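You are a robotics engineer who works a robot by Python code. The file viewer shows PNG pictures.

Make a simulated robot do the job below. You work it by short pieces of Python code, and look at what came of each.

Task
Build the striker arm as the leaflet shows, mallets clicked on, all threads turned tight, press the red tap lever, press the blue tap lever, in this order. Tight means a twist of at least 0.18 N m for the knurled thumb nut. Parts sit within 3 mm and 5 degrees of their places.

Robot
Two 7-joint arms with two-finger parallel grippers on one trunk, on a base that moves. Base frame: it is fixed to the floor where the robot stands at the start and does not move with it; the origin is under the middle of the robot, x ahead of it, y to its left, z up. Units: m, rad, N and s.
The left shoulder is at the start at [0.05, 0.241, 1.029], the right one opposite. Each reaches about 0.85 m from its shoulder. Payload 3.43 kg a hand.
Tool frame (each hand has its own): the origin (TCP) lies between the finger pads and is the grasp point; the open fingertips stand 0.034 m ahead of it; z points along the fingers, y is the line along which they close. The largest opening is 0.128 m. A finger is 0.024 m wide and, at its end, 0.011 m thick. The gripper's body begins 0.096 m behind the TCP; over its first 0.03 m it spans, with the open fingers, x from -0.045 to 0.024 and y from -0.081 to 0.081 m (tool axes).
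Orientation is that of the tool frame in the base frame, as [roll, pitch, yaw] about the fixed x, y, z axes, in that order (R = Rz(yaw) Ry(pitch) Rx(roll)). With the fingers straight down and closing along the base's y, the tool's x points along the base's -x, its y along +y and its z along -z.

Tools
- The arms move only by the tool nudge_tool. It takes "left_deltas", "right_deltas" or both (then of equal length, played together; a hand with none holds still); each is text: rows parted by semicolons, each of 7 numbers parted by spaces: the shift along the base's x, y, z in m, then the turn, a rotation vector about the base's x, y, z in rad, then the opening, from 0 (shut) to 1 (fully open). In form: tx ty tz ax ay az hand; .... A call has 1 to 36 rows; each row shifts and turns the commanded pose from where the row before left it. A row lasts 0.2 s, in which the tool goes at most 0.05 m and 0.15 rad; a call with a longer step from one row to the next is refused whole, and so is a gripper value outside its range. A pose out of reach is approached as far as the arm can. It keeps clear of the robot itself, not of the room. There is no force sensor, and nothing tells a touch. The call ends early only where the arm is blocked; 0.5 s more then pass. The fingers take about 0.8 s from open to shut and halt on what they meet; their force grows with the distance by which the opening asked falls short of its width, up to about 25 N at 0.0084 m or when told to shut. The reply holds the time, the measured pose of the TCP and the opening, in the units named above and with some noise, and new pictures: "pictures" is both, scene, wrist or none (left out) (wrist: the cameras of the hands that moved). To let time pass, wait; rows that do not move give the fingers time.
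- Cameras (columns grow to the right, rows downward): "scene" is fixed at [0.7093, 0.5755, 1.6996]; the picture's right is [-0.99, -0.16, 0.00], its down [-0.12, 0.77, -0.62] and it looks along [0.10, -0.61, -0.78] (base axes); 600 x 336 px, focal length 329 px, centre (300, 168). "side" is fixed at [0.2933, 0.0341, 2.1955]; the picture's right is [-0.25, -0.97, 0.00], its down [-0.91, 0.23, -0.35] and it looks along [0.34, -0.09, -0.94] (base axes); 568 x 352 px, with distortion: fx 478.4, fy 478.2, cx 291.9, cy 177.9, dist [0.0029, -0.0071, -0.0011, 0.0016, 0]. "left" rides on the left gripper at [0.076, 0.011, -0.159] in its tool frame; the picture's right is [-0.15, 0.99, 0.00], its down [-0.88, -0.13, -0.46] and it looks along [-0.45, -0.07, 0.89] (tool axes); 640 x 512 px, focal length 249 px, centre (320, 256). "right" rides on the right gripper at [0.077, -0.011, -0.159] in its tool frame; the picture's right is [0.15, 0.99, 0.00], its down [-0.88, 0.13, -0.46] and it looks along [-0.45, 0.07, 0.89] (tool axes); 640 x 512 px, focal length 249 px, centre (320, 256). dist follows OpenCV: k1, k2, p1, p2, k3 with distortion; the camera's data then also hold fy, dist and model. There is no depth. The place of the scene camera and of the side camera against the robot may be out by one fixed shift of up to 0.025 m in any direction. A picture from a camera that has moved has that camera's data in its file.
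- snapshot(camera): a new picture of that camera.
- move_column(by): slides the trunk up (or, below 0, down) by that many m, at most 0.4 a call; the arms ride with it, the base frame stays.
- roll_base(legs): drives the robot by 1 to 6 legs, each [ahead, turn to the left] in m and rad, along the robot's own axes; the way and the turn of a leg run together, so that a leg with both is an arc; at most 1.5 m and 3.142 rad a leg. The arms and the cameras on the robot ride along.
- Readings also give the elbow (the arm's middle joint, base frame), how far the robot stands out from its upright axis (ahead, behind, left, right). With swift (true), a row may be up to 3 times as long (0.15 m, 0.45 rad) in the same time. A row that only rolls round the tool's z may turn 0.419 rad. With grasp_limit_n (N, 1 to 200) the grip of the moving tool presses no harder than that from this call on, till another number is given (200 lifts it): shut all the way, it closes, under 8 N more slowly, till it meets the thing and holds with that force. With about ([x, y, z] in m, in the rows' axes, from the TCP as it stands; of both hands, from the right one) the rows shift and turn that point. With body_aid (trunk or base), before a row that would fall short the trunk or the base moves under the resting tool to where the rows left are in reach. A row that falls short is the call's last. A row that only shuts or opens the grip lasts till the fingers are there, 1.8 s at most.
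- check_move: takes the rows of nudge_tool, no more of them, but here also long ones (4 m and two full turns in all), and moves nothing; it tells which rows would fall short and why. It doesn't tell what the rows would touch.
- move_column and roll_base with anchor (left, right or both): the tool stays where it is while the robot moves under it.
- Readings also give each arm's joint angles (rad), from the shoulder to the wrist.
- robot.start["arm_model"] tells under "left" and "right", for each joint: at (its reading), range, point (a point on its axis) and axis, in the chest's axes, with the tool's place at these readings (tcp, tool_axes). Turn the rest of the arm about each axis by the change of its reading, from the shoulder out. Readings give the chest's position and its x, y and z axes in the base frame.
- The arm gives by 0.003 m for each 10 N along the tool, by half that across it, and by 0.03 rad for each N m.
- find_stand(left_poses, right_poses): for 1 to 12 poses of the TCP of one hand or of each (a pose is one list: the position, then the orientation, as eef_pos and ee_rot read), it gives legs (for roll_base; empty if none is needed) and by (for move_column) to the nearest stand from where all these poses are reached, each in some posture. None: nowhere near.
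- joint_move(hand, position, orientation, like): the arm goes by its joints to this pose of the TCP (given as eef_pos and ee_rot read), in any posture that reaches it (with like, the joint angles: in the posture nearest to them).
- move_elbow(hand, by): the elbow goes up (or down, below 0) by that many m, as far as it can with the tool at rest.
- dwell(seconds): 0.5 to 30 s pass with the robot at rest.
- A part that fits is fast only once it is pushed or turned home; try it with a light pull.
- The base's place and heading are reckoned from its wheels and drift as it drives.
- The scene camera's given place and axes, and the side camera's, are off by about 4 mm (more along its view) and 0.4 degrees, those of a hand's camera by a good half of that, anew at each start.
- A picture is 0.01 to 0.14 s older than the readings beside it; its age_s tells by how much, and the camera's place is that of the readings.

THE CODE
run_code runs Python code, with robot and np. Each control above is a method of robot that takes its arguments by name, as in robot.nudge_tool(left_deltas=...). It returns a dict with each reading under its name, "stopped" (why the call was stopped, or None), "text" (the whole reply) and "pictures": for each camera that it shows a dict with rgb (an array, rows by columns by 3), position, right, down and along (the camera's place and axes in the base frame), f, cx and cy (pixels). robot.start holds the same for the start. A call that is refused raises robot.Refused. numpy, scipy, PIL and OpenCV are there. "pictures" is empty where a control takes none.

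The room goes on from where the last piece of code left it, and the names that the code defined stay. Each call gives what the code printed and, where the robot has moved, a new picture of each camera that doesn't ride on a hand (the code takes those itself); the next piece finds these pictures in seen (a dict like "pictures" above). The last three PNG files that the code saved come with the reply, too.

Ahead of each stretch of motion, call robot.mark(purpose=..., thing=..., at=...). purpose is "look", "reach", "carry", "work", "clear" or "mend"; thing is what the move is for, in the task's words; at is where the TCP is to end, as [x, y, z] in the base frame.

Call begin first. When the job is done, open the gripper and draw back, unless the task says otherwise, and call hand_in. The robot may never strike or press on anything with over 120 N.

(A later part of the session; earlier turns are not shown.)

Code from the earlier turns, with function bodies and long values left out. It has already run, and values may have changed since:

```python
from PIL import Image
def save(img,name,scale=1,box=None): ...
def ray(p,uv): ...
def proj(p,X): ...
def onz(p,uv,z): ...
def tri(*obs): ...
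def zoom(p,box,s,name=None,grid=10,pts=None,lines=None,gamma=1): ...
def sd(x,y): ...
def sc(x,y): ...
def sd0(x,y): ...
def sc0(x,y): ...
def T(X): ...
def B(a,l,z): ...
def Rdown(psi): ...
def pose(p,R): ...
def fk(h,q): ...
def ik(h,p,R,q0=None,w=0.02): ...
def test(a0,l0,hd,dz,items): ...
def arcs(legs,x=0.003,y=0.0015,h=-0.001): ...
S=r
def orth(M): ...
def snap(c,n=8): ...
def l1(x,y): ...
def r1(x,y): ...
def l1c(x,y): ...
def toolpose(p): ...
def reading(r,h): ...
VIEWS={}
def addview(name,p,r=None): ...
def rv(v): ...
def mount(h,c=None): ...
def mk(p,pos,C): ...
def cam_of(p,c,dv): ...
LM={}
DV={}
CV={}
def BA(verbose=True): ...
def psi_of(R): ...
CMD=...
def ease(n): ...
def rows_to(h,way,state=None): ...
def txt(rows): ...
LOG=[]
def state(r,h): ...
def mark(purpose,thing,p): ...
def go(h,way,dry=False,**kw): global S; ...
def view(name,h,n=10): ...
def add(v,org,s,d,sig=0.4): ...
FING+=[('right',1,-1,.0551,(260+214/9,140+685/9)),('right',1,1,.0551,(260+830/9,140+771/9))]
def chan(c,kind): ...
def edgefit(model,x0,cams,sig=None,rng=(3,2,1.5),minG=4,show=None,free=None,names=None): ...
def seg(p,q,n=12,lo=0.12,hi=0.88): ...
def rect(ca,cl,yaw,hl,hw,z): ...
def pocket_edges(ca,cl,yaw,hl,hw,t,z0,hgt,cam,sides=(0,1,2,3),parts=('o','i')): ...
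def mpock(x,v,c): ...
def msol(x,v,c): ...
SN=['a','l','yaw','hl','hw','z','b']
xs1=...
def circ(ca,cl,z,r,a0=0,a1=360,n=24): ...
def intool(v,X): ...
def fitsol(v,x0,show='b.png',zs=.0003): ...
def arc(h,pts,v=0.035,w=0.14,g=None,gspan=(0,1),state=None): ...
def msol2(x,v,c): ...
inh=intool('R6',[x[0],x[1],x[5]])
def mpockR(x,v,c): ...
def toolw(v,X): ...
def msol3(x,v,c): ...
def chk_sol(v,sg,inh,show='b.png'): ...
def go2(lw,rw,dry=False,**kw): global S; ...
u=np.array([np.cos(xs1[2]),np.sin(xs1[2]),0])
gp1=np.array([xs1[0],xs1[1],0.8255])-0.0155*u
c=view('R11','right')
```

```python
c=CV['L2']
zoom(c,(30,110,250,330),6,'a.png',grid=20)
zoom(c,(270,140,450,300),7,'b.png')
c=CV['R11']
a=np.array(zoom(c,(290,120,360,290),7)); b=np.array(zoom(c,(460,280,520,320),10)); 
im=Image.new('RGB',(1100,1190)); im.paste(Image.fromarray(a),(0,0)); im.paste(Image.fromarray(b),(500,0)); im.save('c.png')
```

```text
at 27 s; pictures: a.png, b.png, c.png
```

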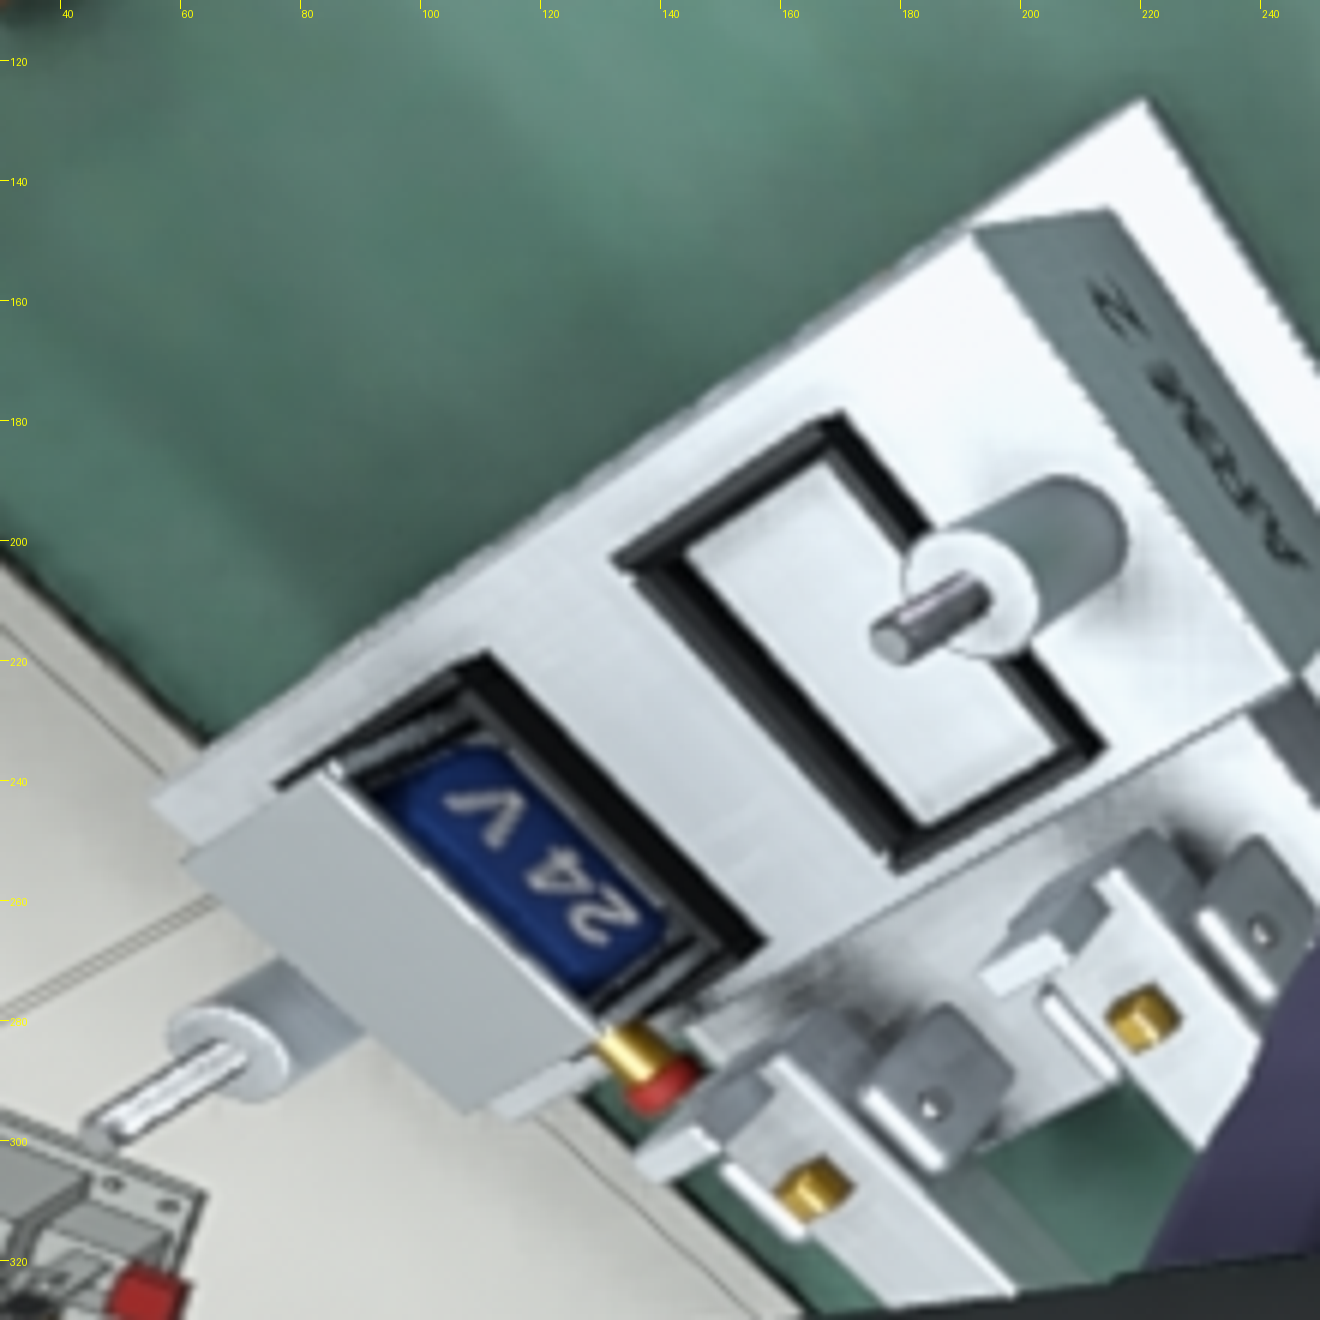

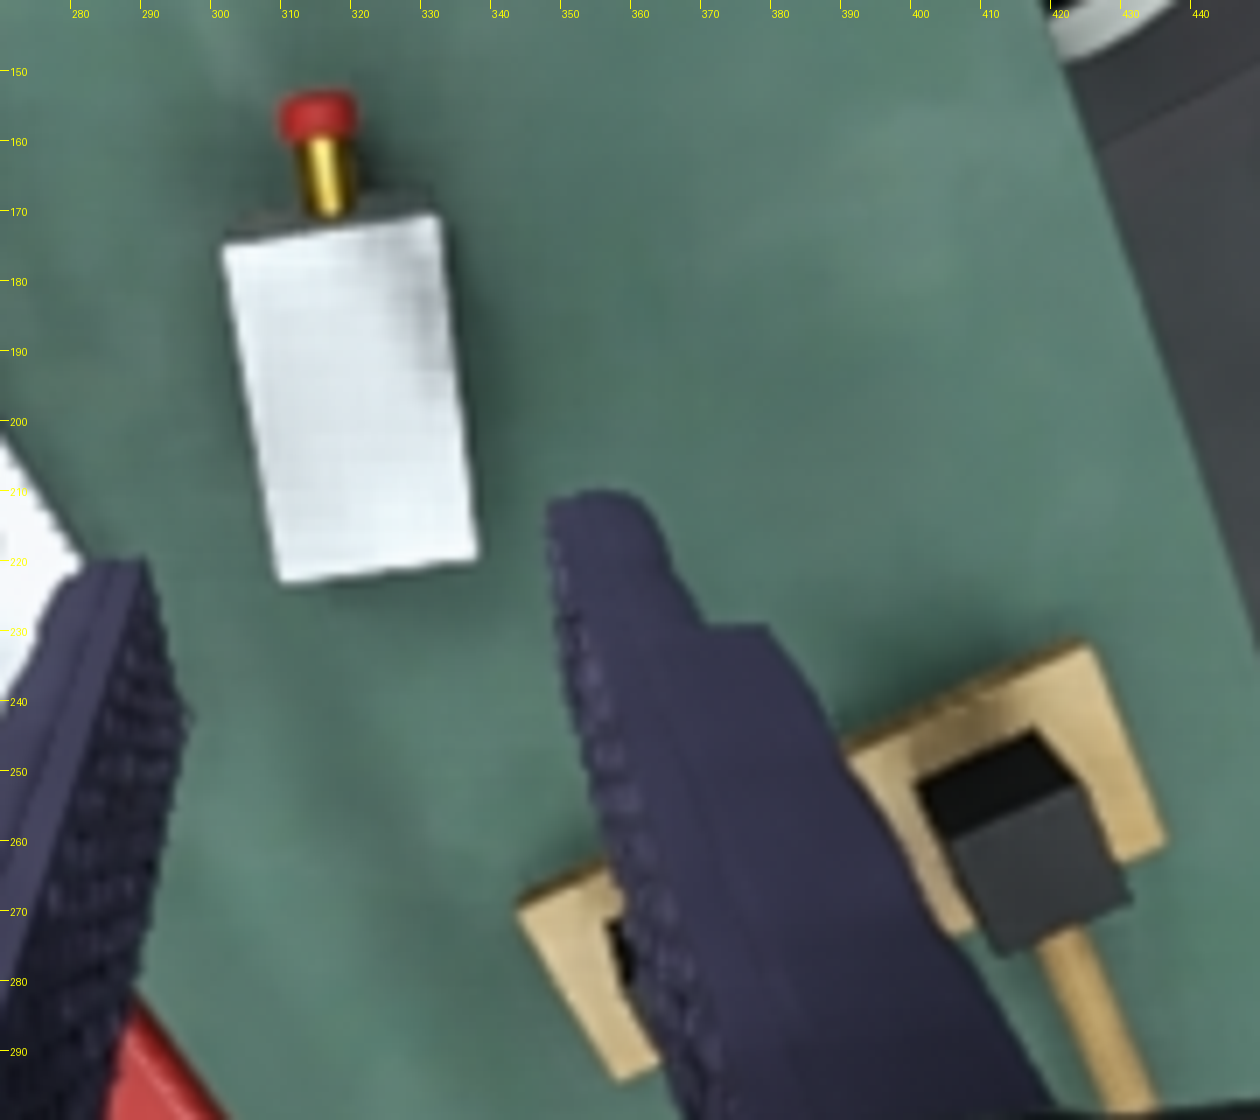

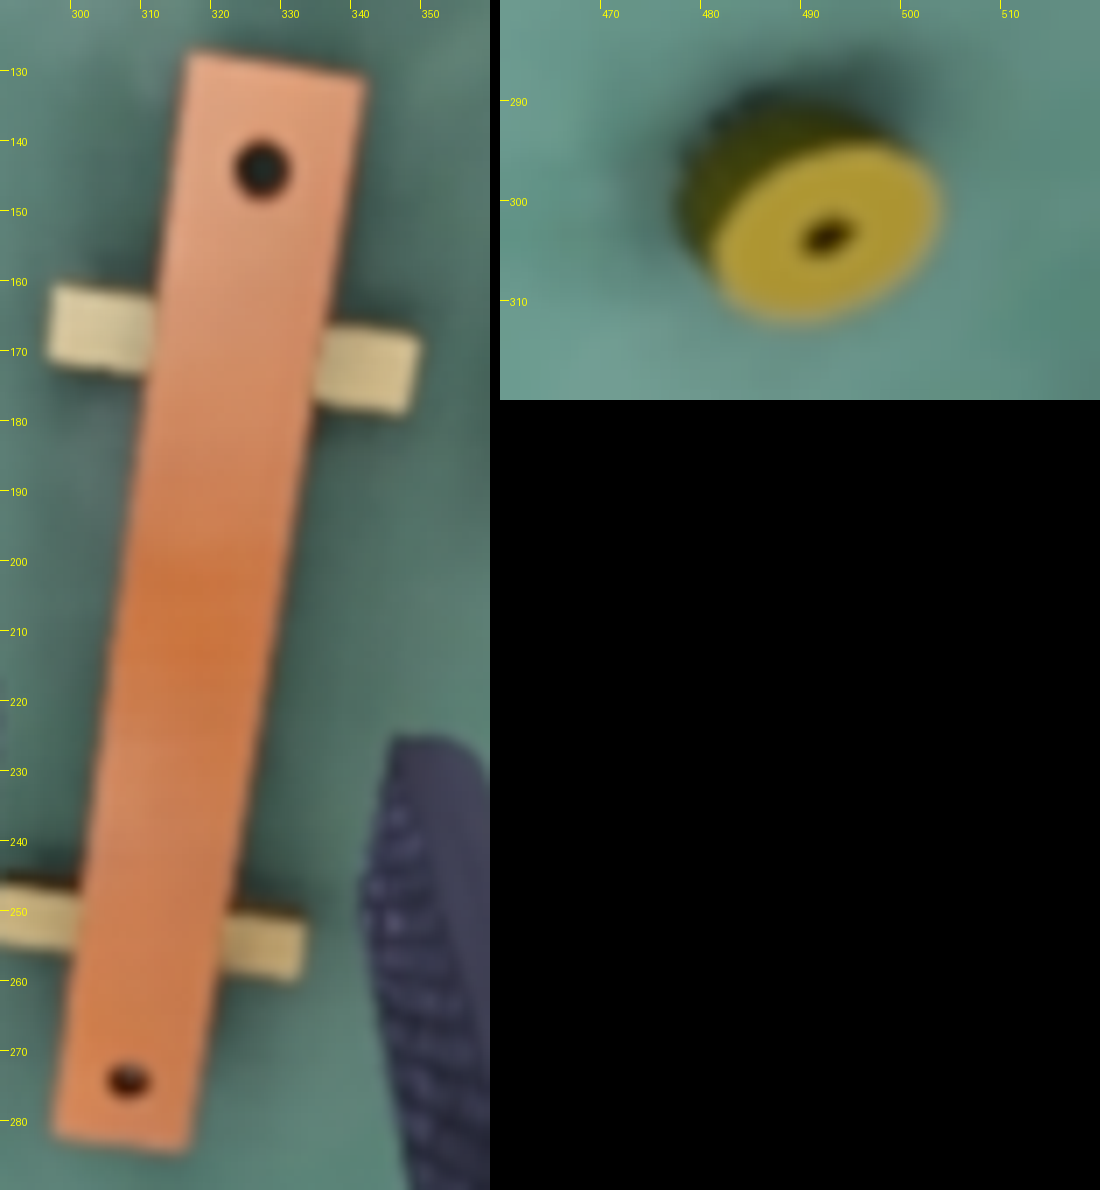

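```python
add('L2',(30,110),6,dict(postN=(970,594),studN=(893,641),postF=(228,1053),studF=(101,1140),pegR=(1133,1029),pegB=(801,1198),plate_c2=(1143,97),blk_c=(972,232)),0.4)
add('L2',(270,140),7,dict(s1_d=(221,246),s1_a=(440,213),s1_b=(480,558),s1_c=(279,585),s1tip=(317,116),hub2=(1040,869)),0.4)
add('L2',(0,0),2,dict(barh1=(21,184)),0.6)
add('R11',(290,120),7,dict(barh1=(262,170),barh2=(128,1081)),0.3); add('R11',(460,280),10,dict(nut2=(328,236)),0.3)
FING+=[('left',1,-1,.0443,(270+146/7,140+557/7)),('left',-1,-1,.0443,(270+192/7,140+715/7)),('left',1,1,.0443,(270+547/7,140+502/7)),('right',1,1,.0446,(290+392/7,120+735/7))]
BA(False)
for v in('L2','R11'): print(DV[v],VIEWS[v]['tt']+DV[v][:3]-VIEWS[v]['cmd']['p'])
for k in('pegR','pegB','postN','postF','studN','studF','barh1','barh2','nut1','nut2','hub1','hub2'): print(k,LM[k])
xs1=edgefit(msol,xs1,{v:CV[v] for v in('R2','R3','R4','L2')},sig=[.01,.01,.1,.01,.01,.01,1],names=SN)
x=edgefit(msol,xs1,{'L2':CV['L2']},sig=[.01,.01,.1,.01,.01,.0001,.1],names=SN)
u=np.array([np.cos(x[2]),np.sin(x[2]),0]); gp1=np.array([x[0],x[1],0.8255])-0.0155*u
err=VIEWS['L2']['tt']+DV['L2'][:3]-VIEWS['L2']['cmd']['p']; print(gp1,err)
go('left',[dict(p=gp1-err*0.7,psi=np.degrees(x[2])+180,g=0.040,v=0.025)])
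c=view('L3','left'); zoom(c,(240,130,400,290),7,'a.png')
x=edgefit(msol2,x,{'L3':c},sig=[.01,.01,.1,.00005,.00005,.0002,.1],names=SN,rng=(4,2,1.5),minG=3,show='b.png'); print(intool('L3',[x[0],x[1],x[5]]))
```

```text
cal [-0.0008  0.0021  0.0038 -0.0025  0.0009 -0.0038] [0.0004 0.0006 0.0011 0.0019 0.0016 0.0015] 
    [ 0.0015 -0.0005 -0.0006 -0.0014  0.0047  0.0035] [0.0003 0.0005 0.001  0.0015 0.0014 0.0014] 
shift [ 0.004  -0.0051 -0.0128  0.0017] finger [ 0.0006 -0.0001 -0.0007] cost 66.07429548642244 265
[-0.0001 -0.     -0.0003 -0.0002  0.0003 -0.0003] [ 0.0006 -0.0012 -0.0018]
[-0.0003  0.0005 -0.0002  0.0001  0.      0.0001] [-0.0012  0.001   0.0019]
pegR [0.6942 0.3967 0.8511]
pegB [0.7621 0.3966 0.8502]
postN [0.6604 0.3337 0.8665]
postF [0.7966 0.3337 0.8665]
studN [0.6602 0.3336 0.885 ]
studF [0.7952 0.3345 0.8859]
barh1 [0.768  0.1851 0.7951]
barh2 [0.7683 0.0499 0.7958]
nut1 [ 0.8297 -0.0038  0.7937]
nut2 [0.9952 0.0399 0.7946]
hub1 [0.5801 0.4968 0.8068]
hub2 [0.5255 0.4968 0.8056]
n 171 rms px 0.29 med 0.20
  a=0.5830(0.0000) l=0.3837(0.0001) yaw=-1.9350(0.0035) hl=0.0220(0.0002) hw=0.0130(0.0003) z=0.8077(0.0001) b=1.1303(0.2529)
n 48 rms px 0.12 med 0.12
  a=0.5830(0.0001) l=0.3838(0.0001) yaw=-1.9300(0.0052) hl=0.0219(0.0001) hw=0.0129(0.0001) z=0.8077(0.0001) b=1.1295(0.1000)
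[0.5885 0.3983 0.8255] [ 0.0006 -0.0012 -0.0018]
left t=27.9 pos [0.5892 0.3992 0.8259] err [ 0.0012  0.0001 -0.0009] psi 69.54 cmd 69.42 tilt [-0.0014 -0.0048] gap 0.0403 q [1.607, 0.311, -1.765, 1.927, 1.541, -1.382, 2.433] stopped None
L3 cam-derived tool [0.589  0.3989 0.8269] psi 69.43
n 18 rms px 0.08 med 0.07
  a=0.5838(0.0001) l=0.3845(0.0001) yaw=-1.9344(0.0091) hl=0.0220(0.0000) hw=0.0129(0.0000) z=0.8077(0.0002) b=1.2200(0.0806)
[ 0.0153 -0.0001  0.0188]
at 28 s; pictures: scene, side, a.png, b.png
```

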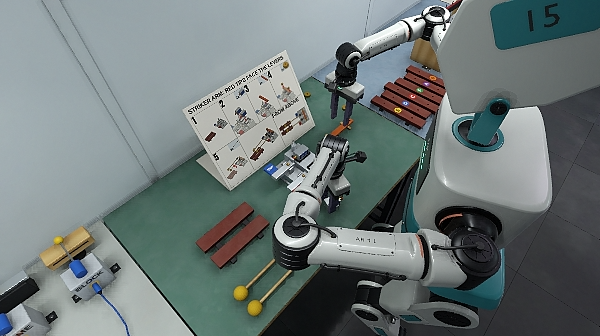

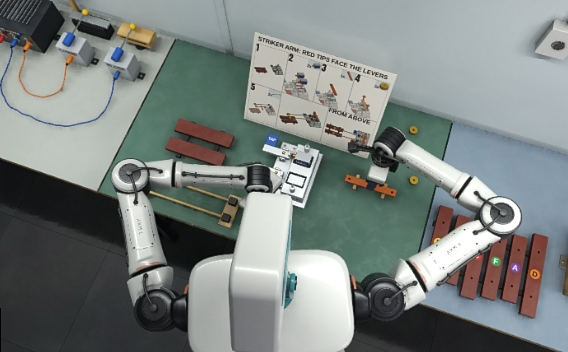

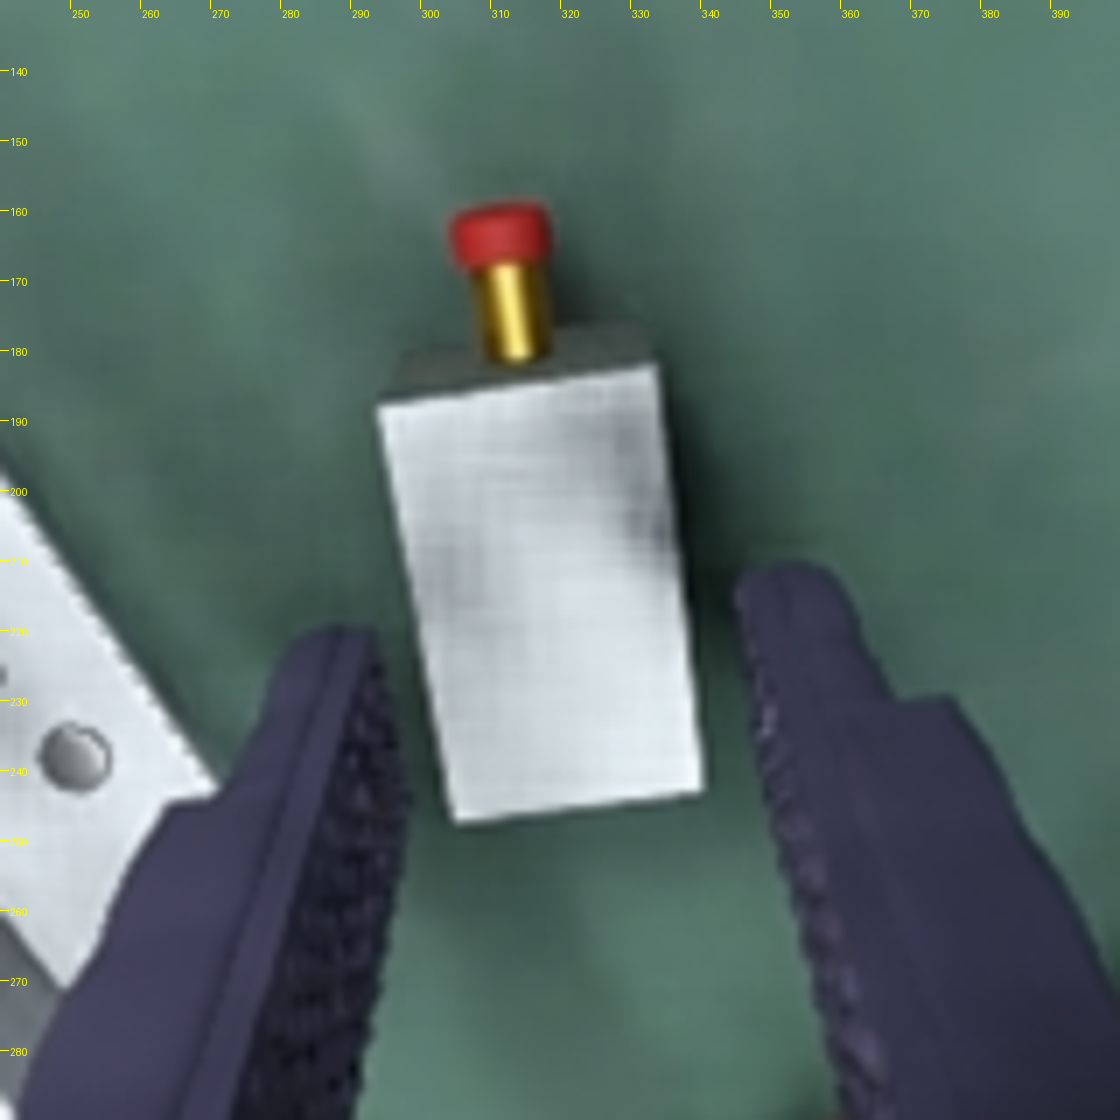

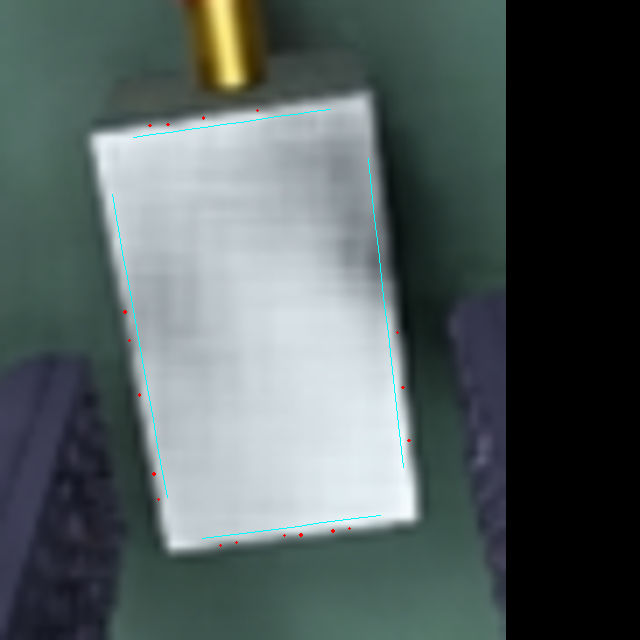

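```python
go('left',[dict(g=0.0228,n=1)])
c=view('L4','left')
x=edgefit(msol3,[x[0],x[1],x[2],0.0229,0.0139,0.8088,0.1],{'L4':c},sig=[.01,.01,.1,.0001,.00005,.0005,.1],names=SN,rng=(3,2,1.5),minG=3,show='b.png'); inhL=intool('L4',[x[0],x[1],x[5]]); print(inhL)
if 0.026<S['left_finger_gap']<0.029:
    mark('carry','second solenoid',[0.694,0.3178,0.884])
    go('left',arc('left',[(0.592,0.397,0.875,58),(0.625,0.365,0.943,-5),(0.690,0.320,0.942,-80),(0.694,0.3178,0.907,-90)]))
    c=view('L5','left')
    zoom(c,(220,90,440,300),6,'a.png',pts=proj(c,[LM[k] for k in('pegR','pegB','postN','postF','studN','studF')]))
```

```text
left t=28.7 pos [0.5892 0.3992 0.8259] err [ 0.0012  0.0001 -0.0009] psi 69.54 cmd 69.42 tilt [-0.0003 -0.0052] gap 0.0277 q [1.607, 0.311, -1.765, 1.927, 1.541, -1.382, 2.433] stopped None
L4 cam-derived tool [0.589  0.3989 0.827 ] psi 69.43
n 48 rms px 0.13 med 0.09
  a=0.5837(0.0001) l=0.3844(0.0002) yaw=-1.9319(0.0039) hl=0.0229(0.0001) hw=0.0139(0.0001) z=0.8086(0.0005) b=-0.0173(0.0979)
[ 0.0155 -0.      0.0179]
left t=33.5 pos [0.6957 0.317  0.9062] err [ 0.0017 -0.0008 -0.0008] psi -89.81 cmd -90.00 tilt [-0.0006 -0.004 ] gap 0.0277 q [1.632, -0.077, -1.538, 1.33, 1.627, -1.609, -0.555] stopped None
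L5 cam-derived tool [0.6964 0.3184 0.9088] psi -89.88
at 33 s; pictures: scene, side, b.png, a.png
```

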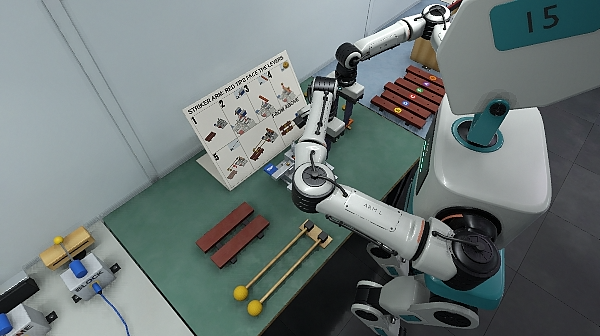

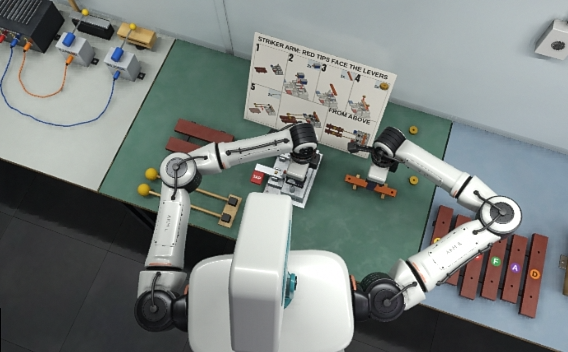

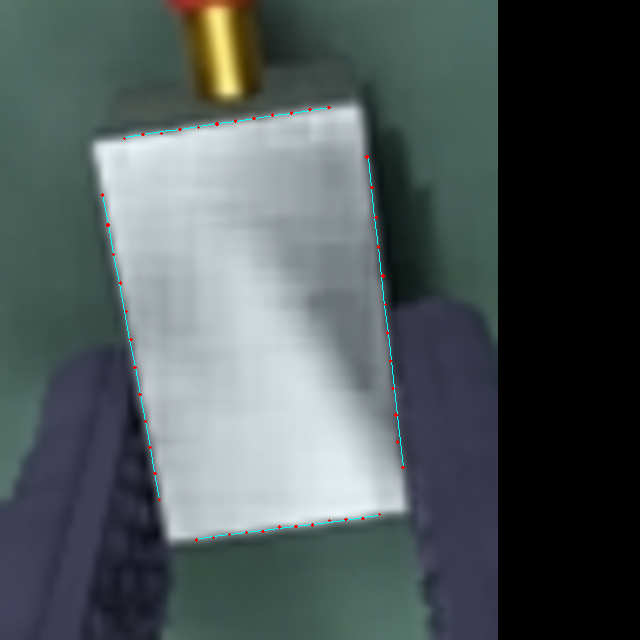

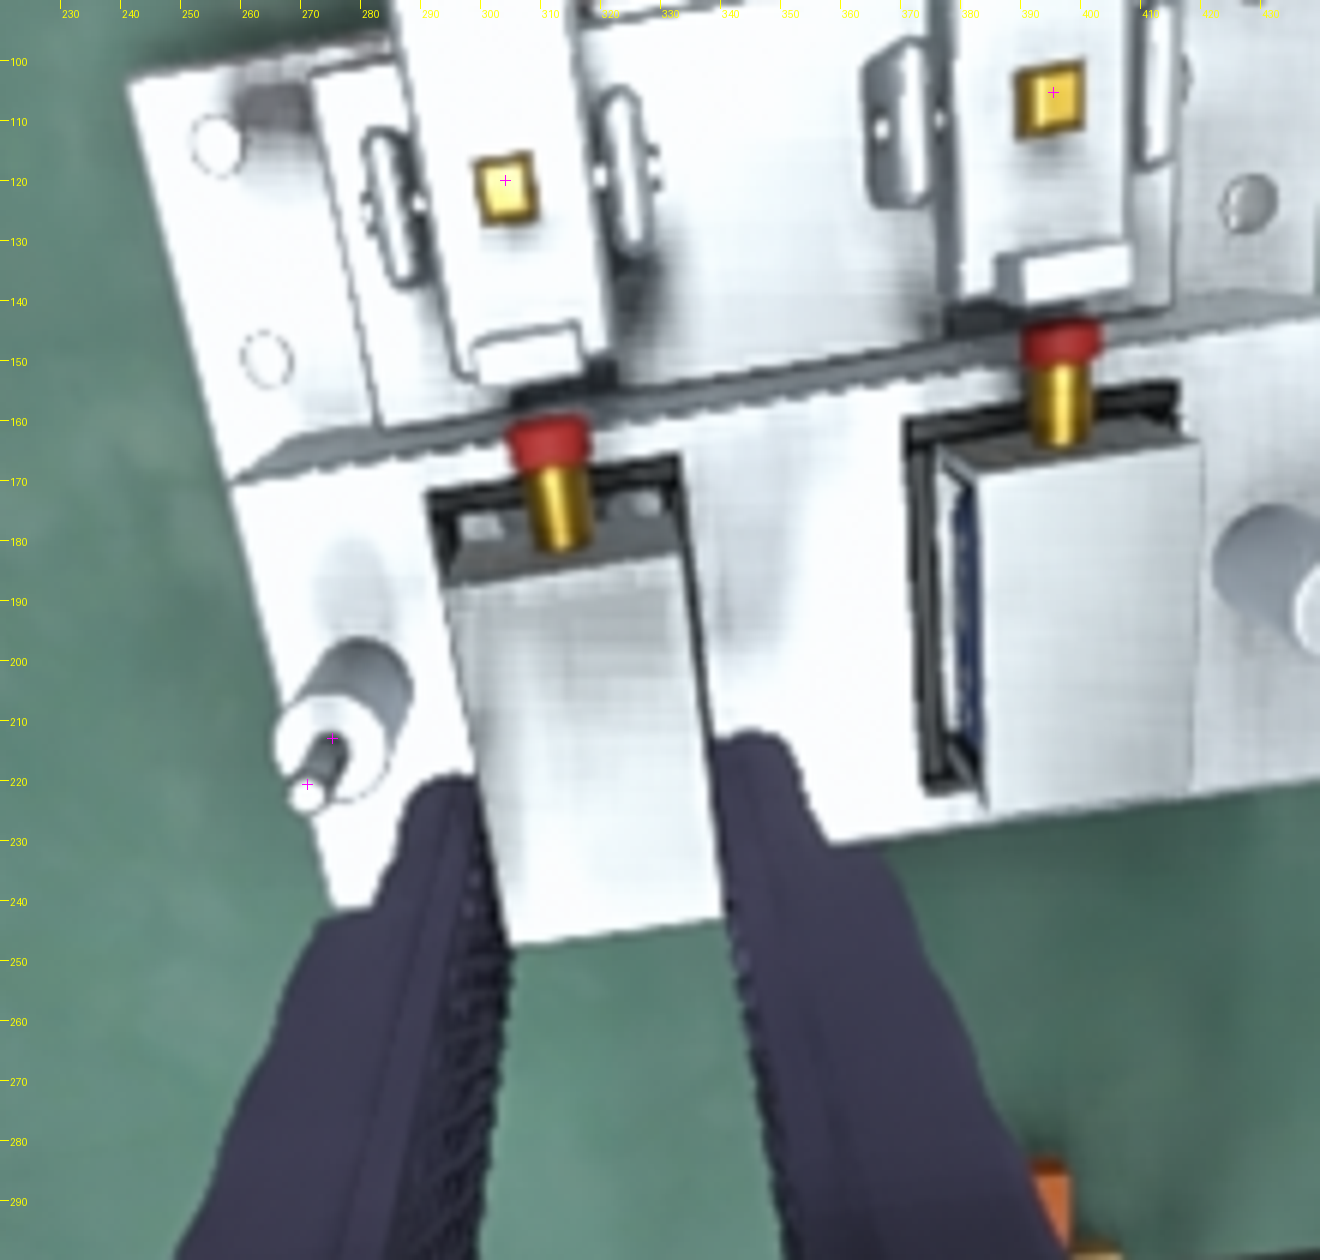

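```python
add('L5',(220,90),6,dict(postN=(331,747),studN=(306,796),pegR=(505,189),pegB=(1056,96)),0.3)
add('L5',(220,90),6,dict(plate_c1=(127,81),blk_c=(334,909)),0.6)
BA(False); print(DV['L5'],VIEWS['L5']['tt']+DV['L5'][:3]-VIEWS['L5']['cmd']['p'])
for k in('pegR','pegB','postN','postF','studN','studF'): print(k,LM[k])
def mpockB(x,v,c):
    a,l,yaw,sp,hl,hw,t,z0,hg,b=x; out=[]
    for sg in(-1,1):
        ca,cl=a+sg*sp*np.sin(yaw),l-sg*sp*np.cos(yaw)
        hi,c0=rect(ca,cl,yaw,hl+t,hw+t,z0+hg); lo,_=rect(ca,cl,yaw,hl+t,hw+t,z0)
        def pick(i): return (lo if (c['position']-lo[i][0])@lo[i][2]>0 else hi)[i][:2]
        out+=[(seg(*pick(0),n=5,lo=.05,hi=.25),c0,-1,'g',-1),(seg(*pick(0),n=5,lo=.75,hi=.95),c0,-1,'g',-1)]
        out+=[(seg(*pick(1),n=8,lo=.03,hi=.2 if sg<0 else .9),c0,-1,'g',-1)]
        if sg<0: out+=[(seg(*pick(3),n=8,lo=.6,hi=.97),c0,-1,'g',-1)]
    return out
chk_sol('L5',-1,inhL); print(toolw('L5',inhL))
```

```text
cal [-0.0008  0.002   0.0039 -0.0025  0.0006 -0.0039] [0.0004 0.0006 0.001  0.0018 0.0015 0.0014] 
    [ 0.0015 -0.0005 -0.0008 -0.0014  0.0048  0.0033] [0.0003 0.0005 0.001  0.0014 0.0014 0.0014] 
shift [ 0.0043 -0.0052 -0.0131  0.0018] finger [ 0.0006 -0.0001 -0.0007] cost 69.20653144810879 277
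[ 0.      0.0007 -0.0009  0.      0.     -0.0003] [ 0.0021  0.0006 -0.0004]
pegR [0.6941 0.3965 0.8515]
pegB [0.7622 0.3967 0.8504]
postN [0.6603 0.3336 0.8669]
postF [0.7965 0.3336 0.8668]
studN [0.6601 0.3334 0.8854]
studF [0.7951 0.3344 0.8861]
n 44 rms px 0.12 med 0.10
  a=0.7283(0.0001) l=0.3336(0.0001) yaw=1.5732(0.0015) sp=0.0339(0.0000) hl=0.0237(0.0000) hw=0.0147(0.0000) t=0.0037(0.0000) z0=0.8380(0.0005) hg=0.0066(0.0000) b=0.2343(0.0801)
n 46 rms px 0.38 med 0.15
  a=0.6961(0.0001) l=0.3337(0.0001) yaw=1.5690(0.0051) hl=0.0228(0.0001) hw=0.0136(0.0001) z=0.8886(0.0003) b=0.1369(0.1229)
pocket-solenoid [-0.0017 -0.0002 -0.0226] yaw 0.2408077185883505 in tool [0.0154 0.     0.0179]
[0.696  0.3338 0.8886]
at 33 s; pictures: a.png, b.png
```

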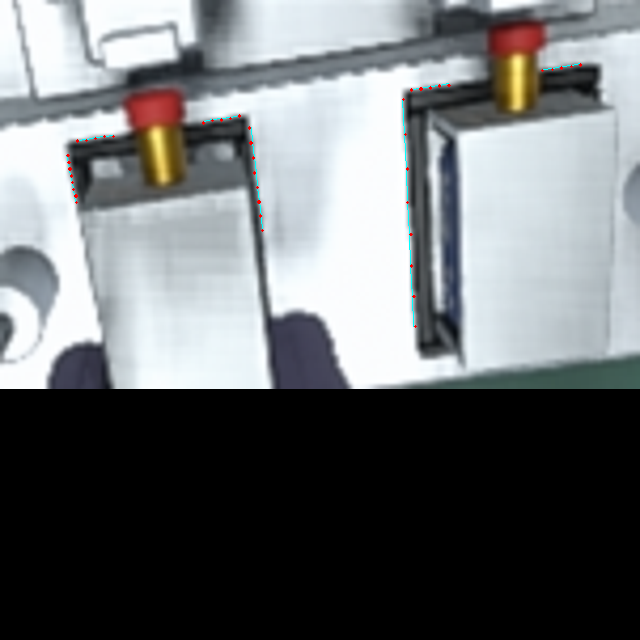

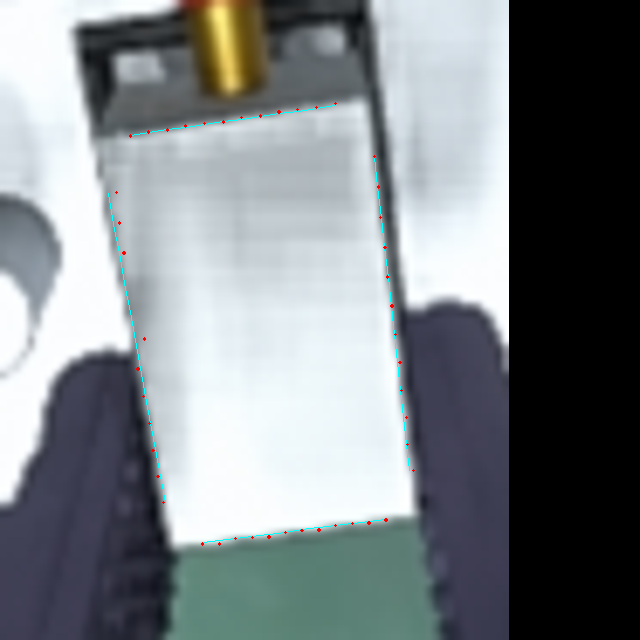

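```python
go('left',[dict(d=[-0.0017,-0.0001,-0.011],n=3)])
c=view('L6','left'); chk_sol('L6',-1,inhL)
```

```text
left t=34.4 pos [0.695  0.3183 0.8957] err [ 0.0027  0.0006 -0.0003] psi -89.81 cmd -90.00 tilt [-0.0006 -0.004 ] gap 0.0277 q [1.614, -0.07, -1.55, 1.344, 1.611, -1.595, -0.548] stopped None
L6 cam-derived tool [0.6944 0.3182 0.8982] psi -89.81
n 44 rms px 0.16 med 0.10
  a=0.7282(0.0001) l=0.3330(0.0001) yaw=1.5741(0.0015) sp=0.0339(0.0000) hl=0.0237(0.0000) hw=0.0147(0.0000) t=0.0037(0.0000) z0=0.8388(0.0005) hg=0.0066(0.0000) b=0.2750(0.0802)
n 47 rms px 0.27 med 0.16
  a=0.6948(0.0001) l=0.3336(0.0001) yaw=1.5645(0.0050) hl=0.0228(0.0001) hw=0.0136(0.0001) z=0.8790(0.0003) b=0.1412(0.1192)
pocket-solenoid [-0.0004 -0.0007 -0.0121] yaw 0.5501163524858932 in tool [0.0154 0.0001 0.0179]
at 34 s; pictures: scene, side, a.png, b.png
```

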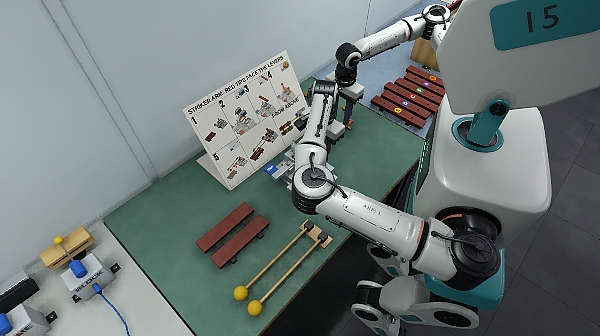

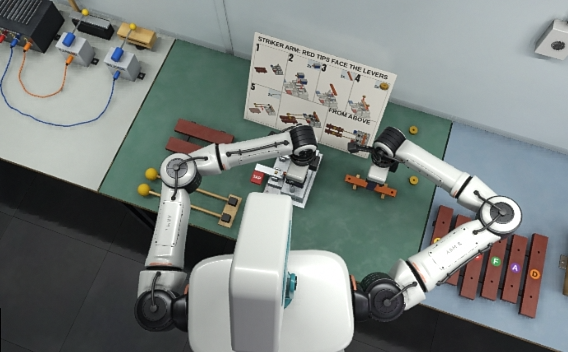

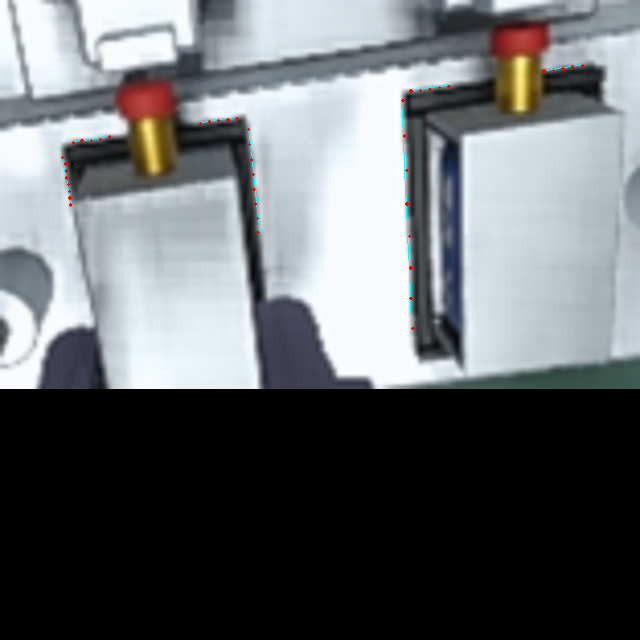

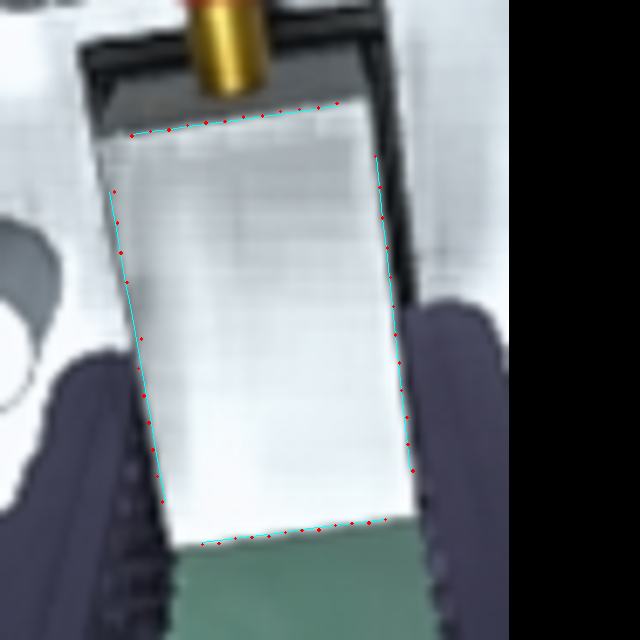

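```python
go('left',[dict(d=[-0.0003,-0.0005,-0.0128],n=4)])
c=view('L7','left'); chk_sol('L7',-1,inhL)
zoom(c,(220,110,460,290),5.5,'b.png')
```

```text
left t=35.5 pos [0.6948 0.3183 0.8847] err [0.0028 0.0011 0.0015] psi -89.87 cmd -90.00 tilt [-0.0006  0.001 ] gap 0.0277 q [1.595, -0.07, -1.564, 1.351, 1.592, -1.581, -0.541] stopped None
L7 cam-derived tool [0.6938 0.318  0.886 ] psi -89.74
n 44 rms px 0.17 med 0.09
  a=0.7288(0.0001) l=0.3336(0.0001) yaw=1.5742(0.0014) sp=0.0339(0.0000) hl=0.0237(0.0000) hw=0.0147(0.0000) t=0.0037(0.0000) z0=0.8384(0.0005) hg=0.0066(0.0000) b=0.2265(0.0827)
n 48 rms px 0.20 med 0.14
  a=0.6944(0.0001) l=0.3336(0.0001) yaw=1.5657(0.0045) hl=0.0227(0.0001) hw=0.0137(0.0001) z=0.8674(0.0003) b=0.1635(0.1042)
pocket-solenoid [ 0.0005 -0.0002 -0.001 ] yaw 0.48927116482168737 in tool [0.0154 0.0001 0.0179]
at 36 s; pictures: scene, side, a.png, b.png
```

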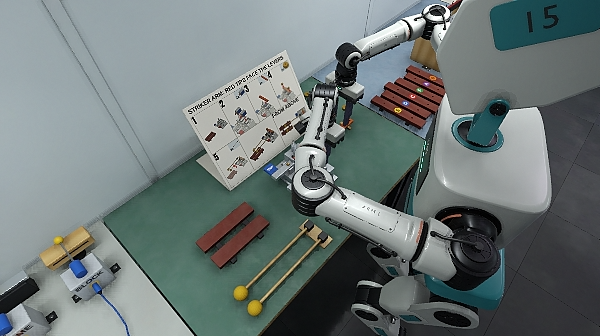

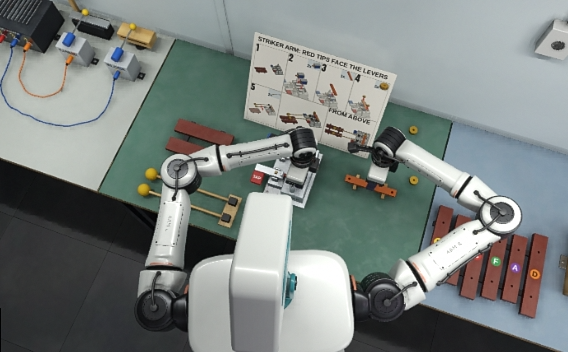

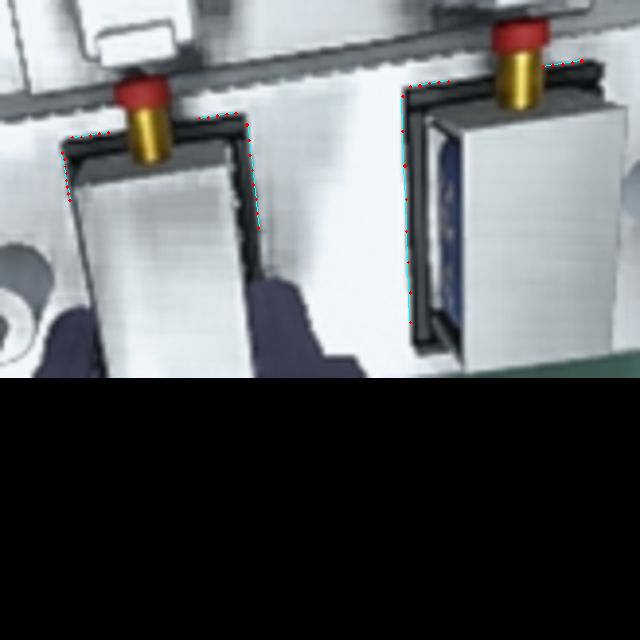

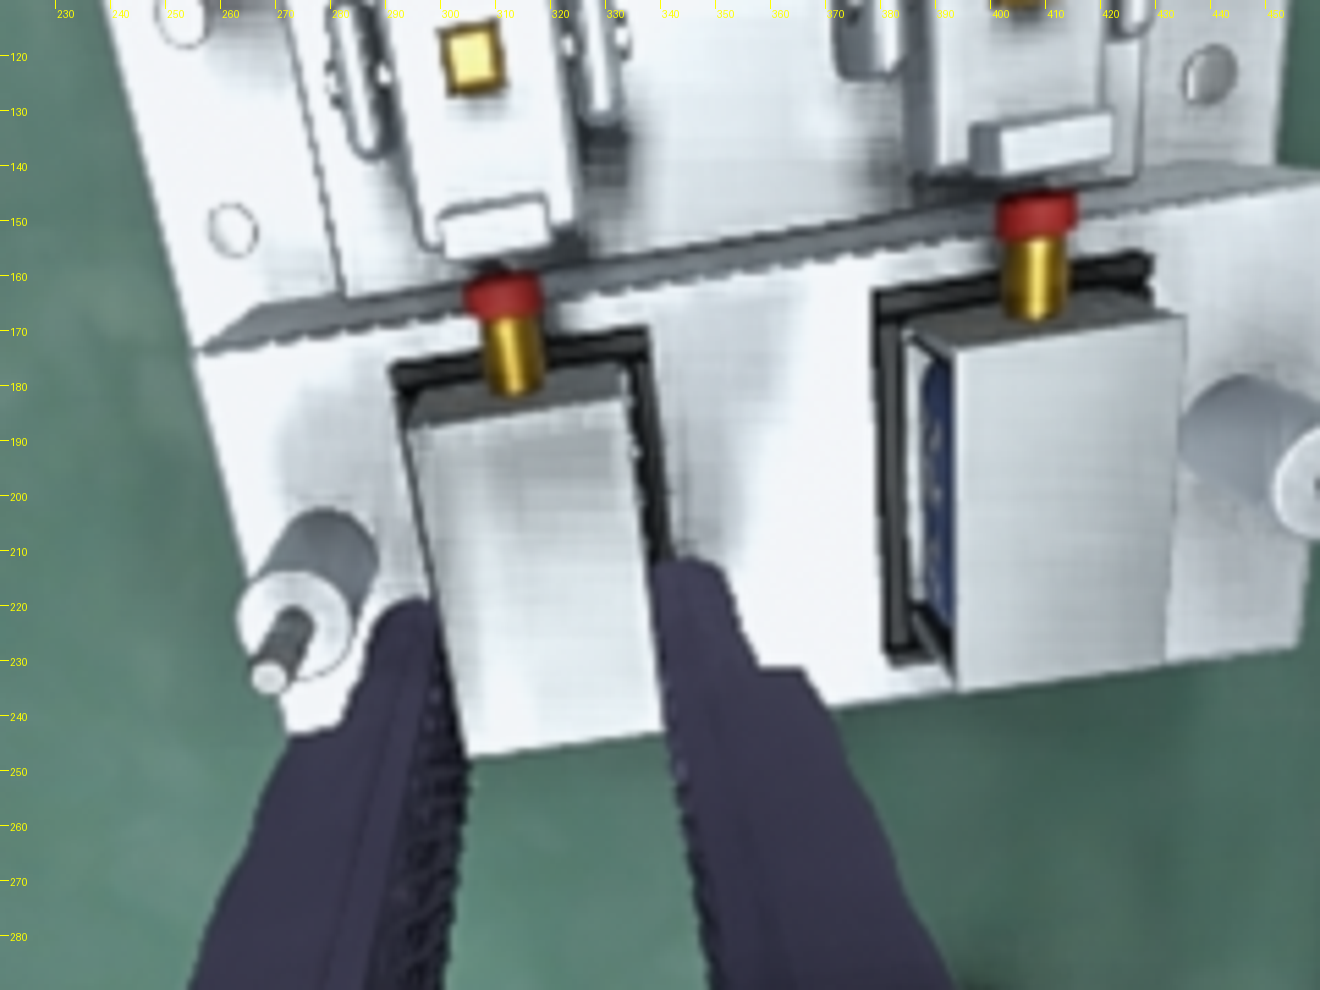

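```python
def mbar(x,v,c):
    a,l,yaw,hl,hw,z,sp,r,b=x; s,c0=rect(a,l,yaw,hl,hw,z); out=[]
    for i,e in enumerate(s): out.append((seg(*e[:2],n=24 if i%2 else 6,lo=.05 if i%2 else .2,hi=.95 if i%2 else .8),c0,1,'r',1))
    for sg in(-1,1):
        cc=c0+sg*sp*s[0][2]; out.append((circ(*cc,r,0,337.5,16),cc,-1,'r',-1))
    return out
BN=['a','l','yaw','hl','hw','z','sp','r','b']
xb=edgefit(mbar,[0.7681,0.1175,np.pi/2,0.079,0.011,0.7955,0.0677,0.0035,0.2],{v:CV[v] for v in('R3','R4','R11')},sig=[.01,.01,.05,.01,.01,.005,.005,.003,.5],names=BN,minG=12,show='a.png')
gpb=np.array([xb[0],xb[1],0.8185]); err=VIEWS['R11']['tt']+DV['R11'][:3]-VIEWS['R11']['cmd']['p']
mark('clear','second solenoid',[0.55,0.56,0.96])
go('left',[dict(d=[0,0,0.0015],g=0.0315,n=1),dict(n=3),dict(d=[0.0005,-0.002,0.04],n=3)])
mark('reach','clamp bar',gpb)
go2(arc('left',[(0.675,0.35,0.955,-90),(0.55,0.56,0.96,-90)],g=0.044,gspan=(0.2,0.6)),[dict(p=gpb-err,psi=np.degrees(xb[2])-180,g=0.036,v=0.02)])
c=view('R12','right'); zoom(c,(260,110,380,330),5,'b.png')
x=edgefit(mbar,xb,{'R12':c},sig=[.01,.01,.05,.0001,.0001,.0005,.0001,.0001,.2],names=BN,minG=8); print(intool('R12',[x[0],x[1],x[5]]))
```

```text
n 268 rms px 0.17 med 0.13
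  a=0.7682(0.0000) l=0.1170(0.0001) yaw=1.5731(0.0003) hl=0.0798(0.0001) hw=0.0107(0.0001) z=0.7951(0.0002) sp=0.0680(0.0001) r=0.0037(0.0001) b=0.4709(0.0867)
left t=37.3 pos [0.6931 0.3162 0.9239] err [ 0.0006  0.001  -0.0008] psi -89.81 cmd -90.00 tilt [0.0006 0.004 ] gap 0.0319 q [1.679, -0.08, -1.524, 1.335, 1.663, -1.635, -0.541] stopped None
left t=39.9 pos [0.5543 0.5603 0.9594] err [ 0.0043  0.0003 -0.0006] psi -89.70 cmd -90.00 tilt [0.0006 0.004 ] gap 0.0437 q [1.695, 0.824, -1.414, 2.046, 1.759, -1.752, -0.716] stopped None
right t=39.9 pos [0.768  0.1148 0.8167] err [-0.0014 -0.0013  0.0001] psi -90.10 cmd -89.87 tilt [-0.0006 -0.001 ] gap 0.0356 q [1.799, 1.105, -2.026, 1.957, -1.569, 1.3, -0.347] stopped None
R12 cam-derived tool [0.7684 0.1155 0.8178] psi -90.16
n 91 rms px 0.20 med 0.09
  a=0.7689(0.0000) l=0.1168(0.0001) yaw=1.5708(0.0007) hl=0.0798(0.0001) hw=0.0107(0.0001) z=0.7946(0.0002) sp=0.0680(0.0001) r=0.0037(0.0001) b=0.5088(0.0832)
[0.0016 0.0007 0.0227]
at 40 s; pictures: scene, side, a.png, b.png
```

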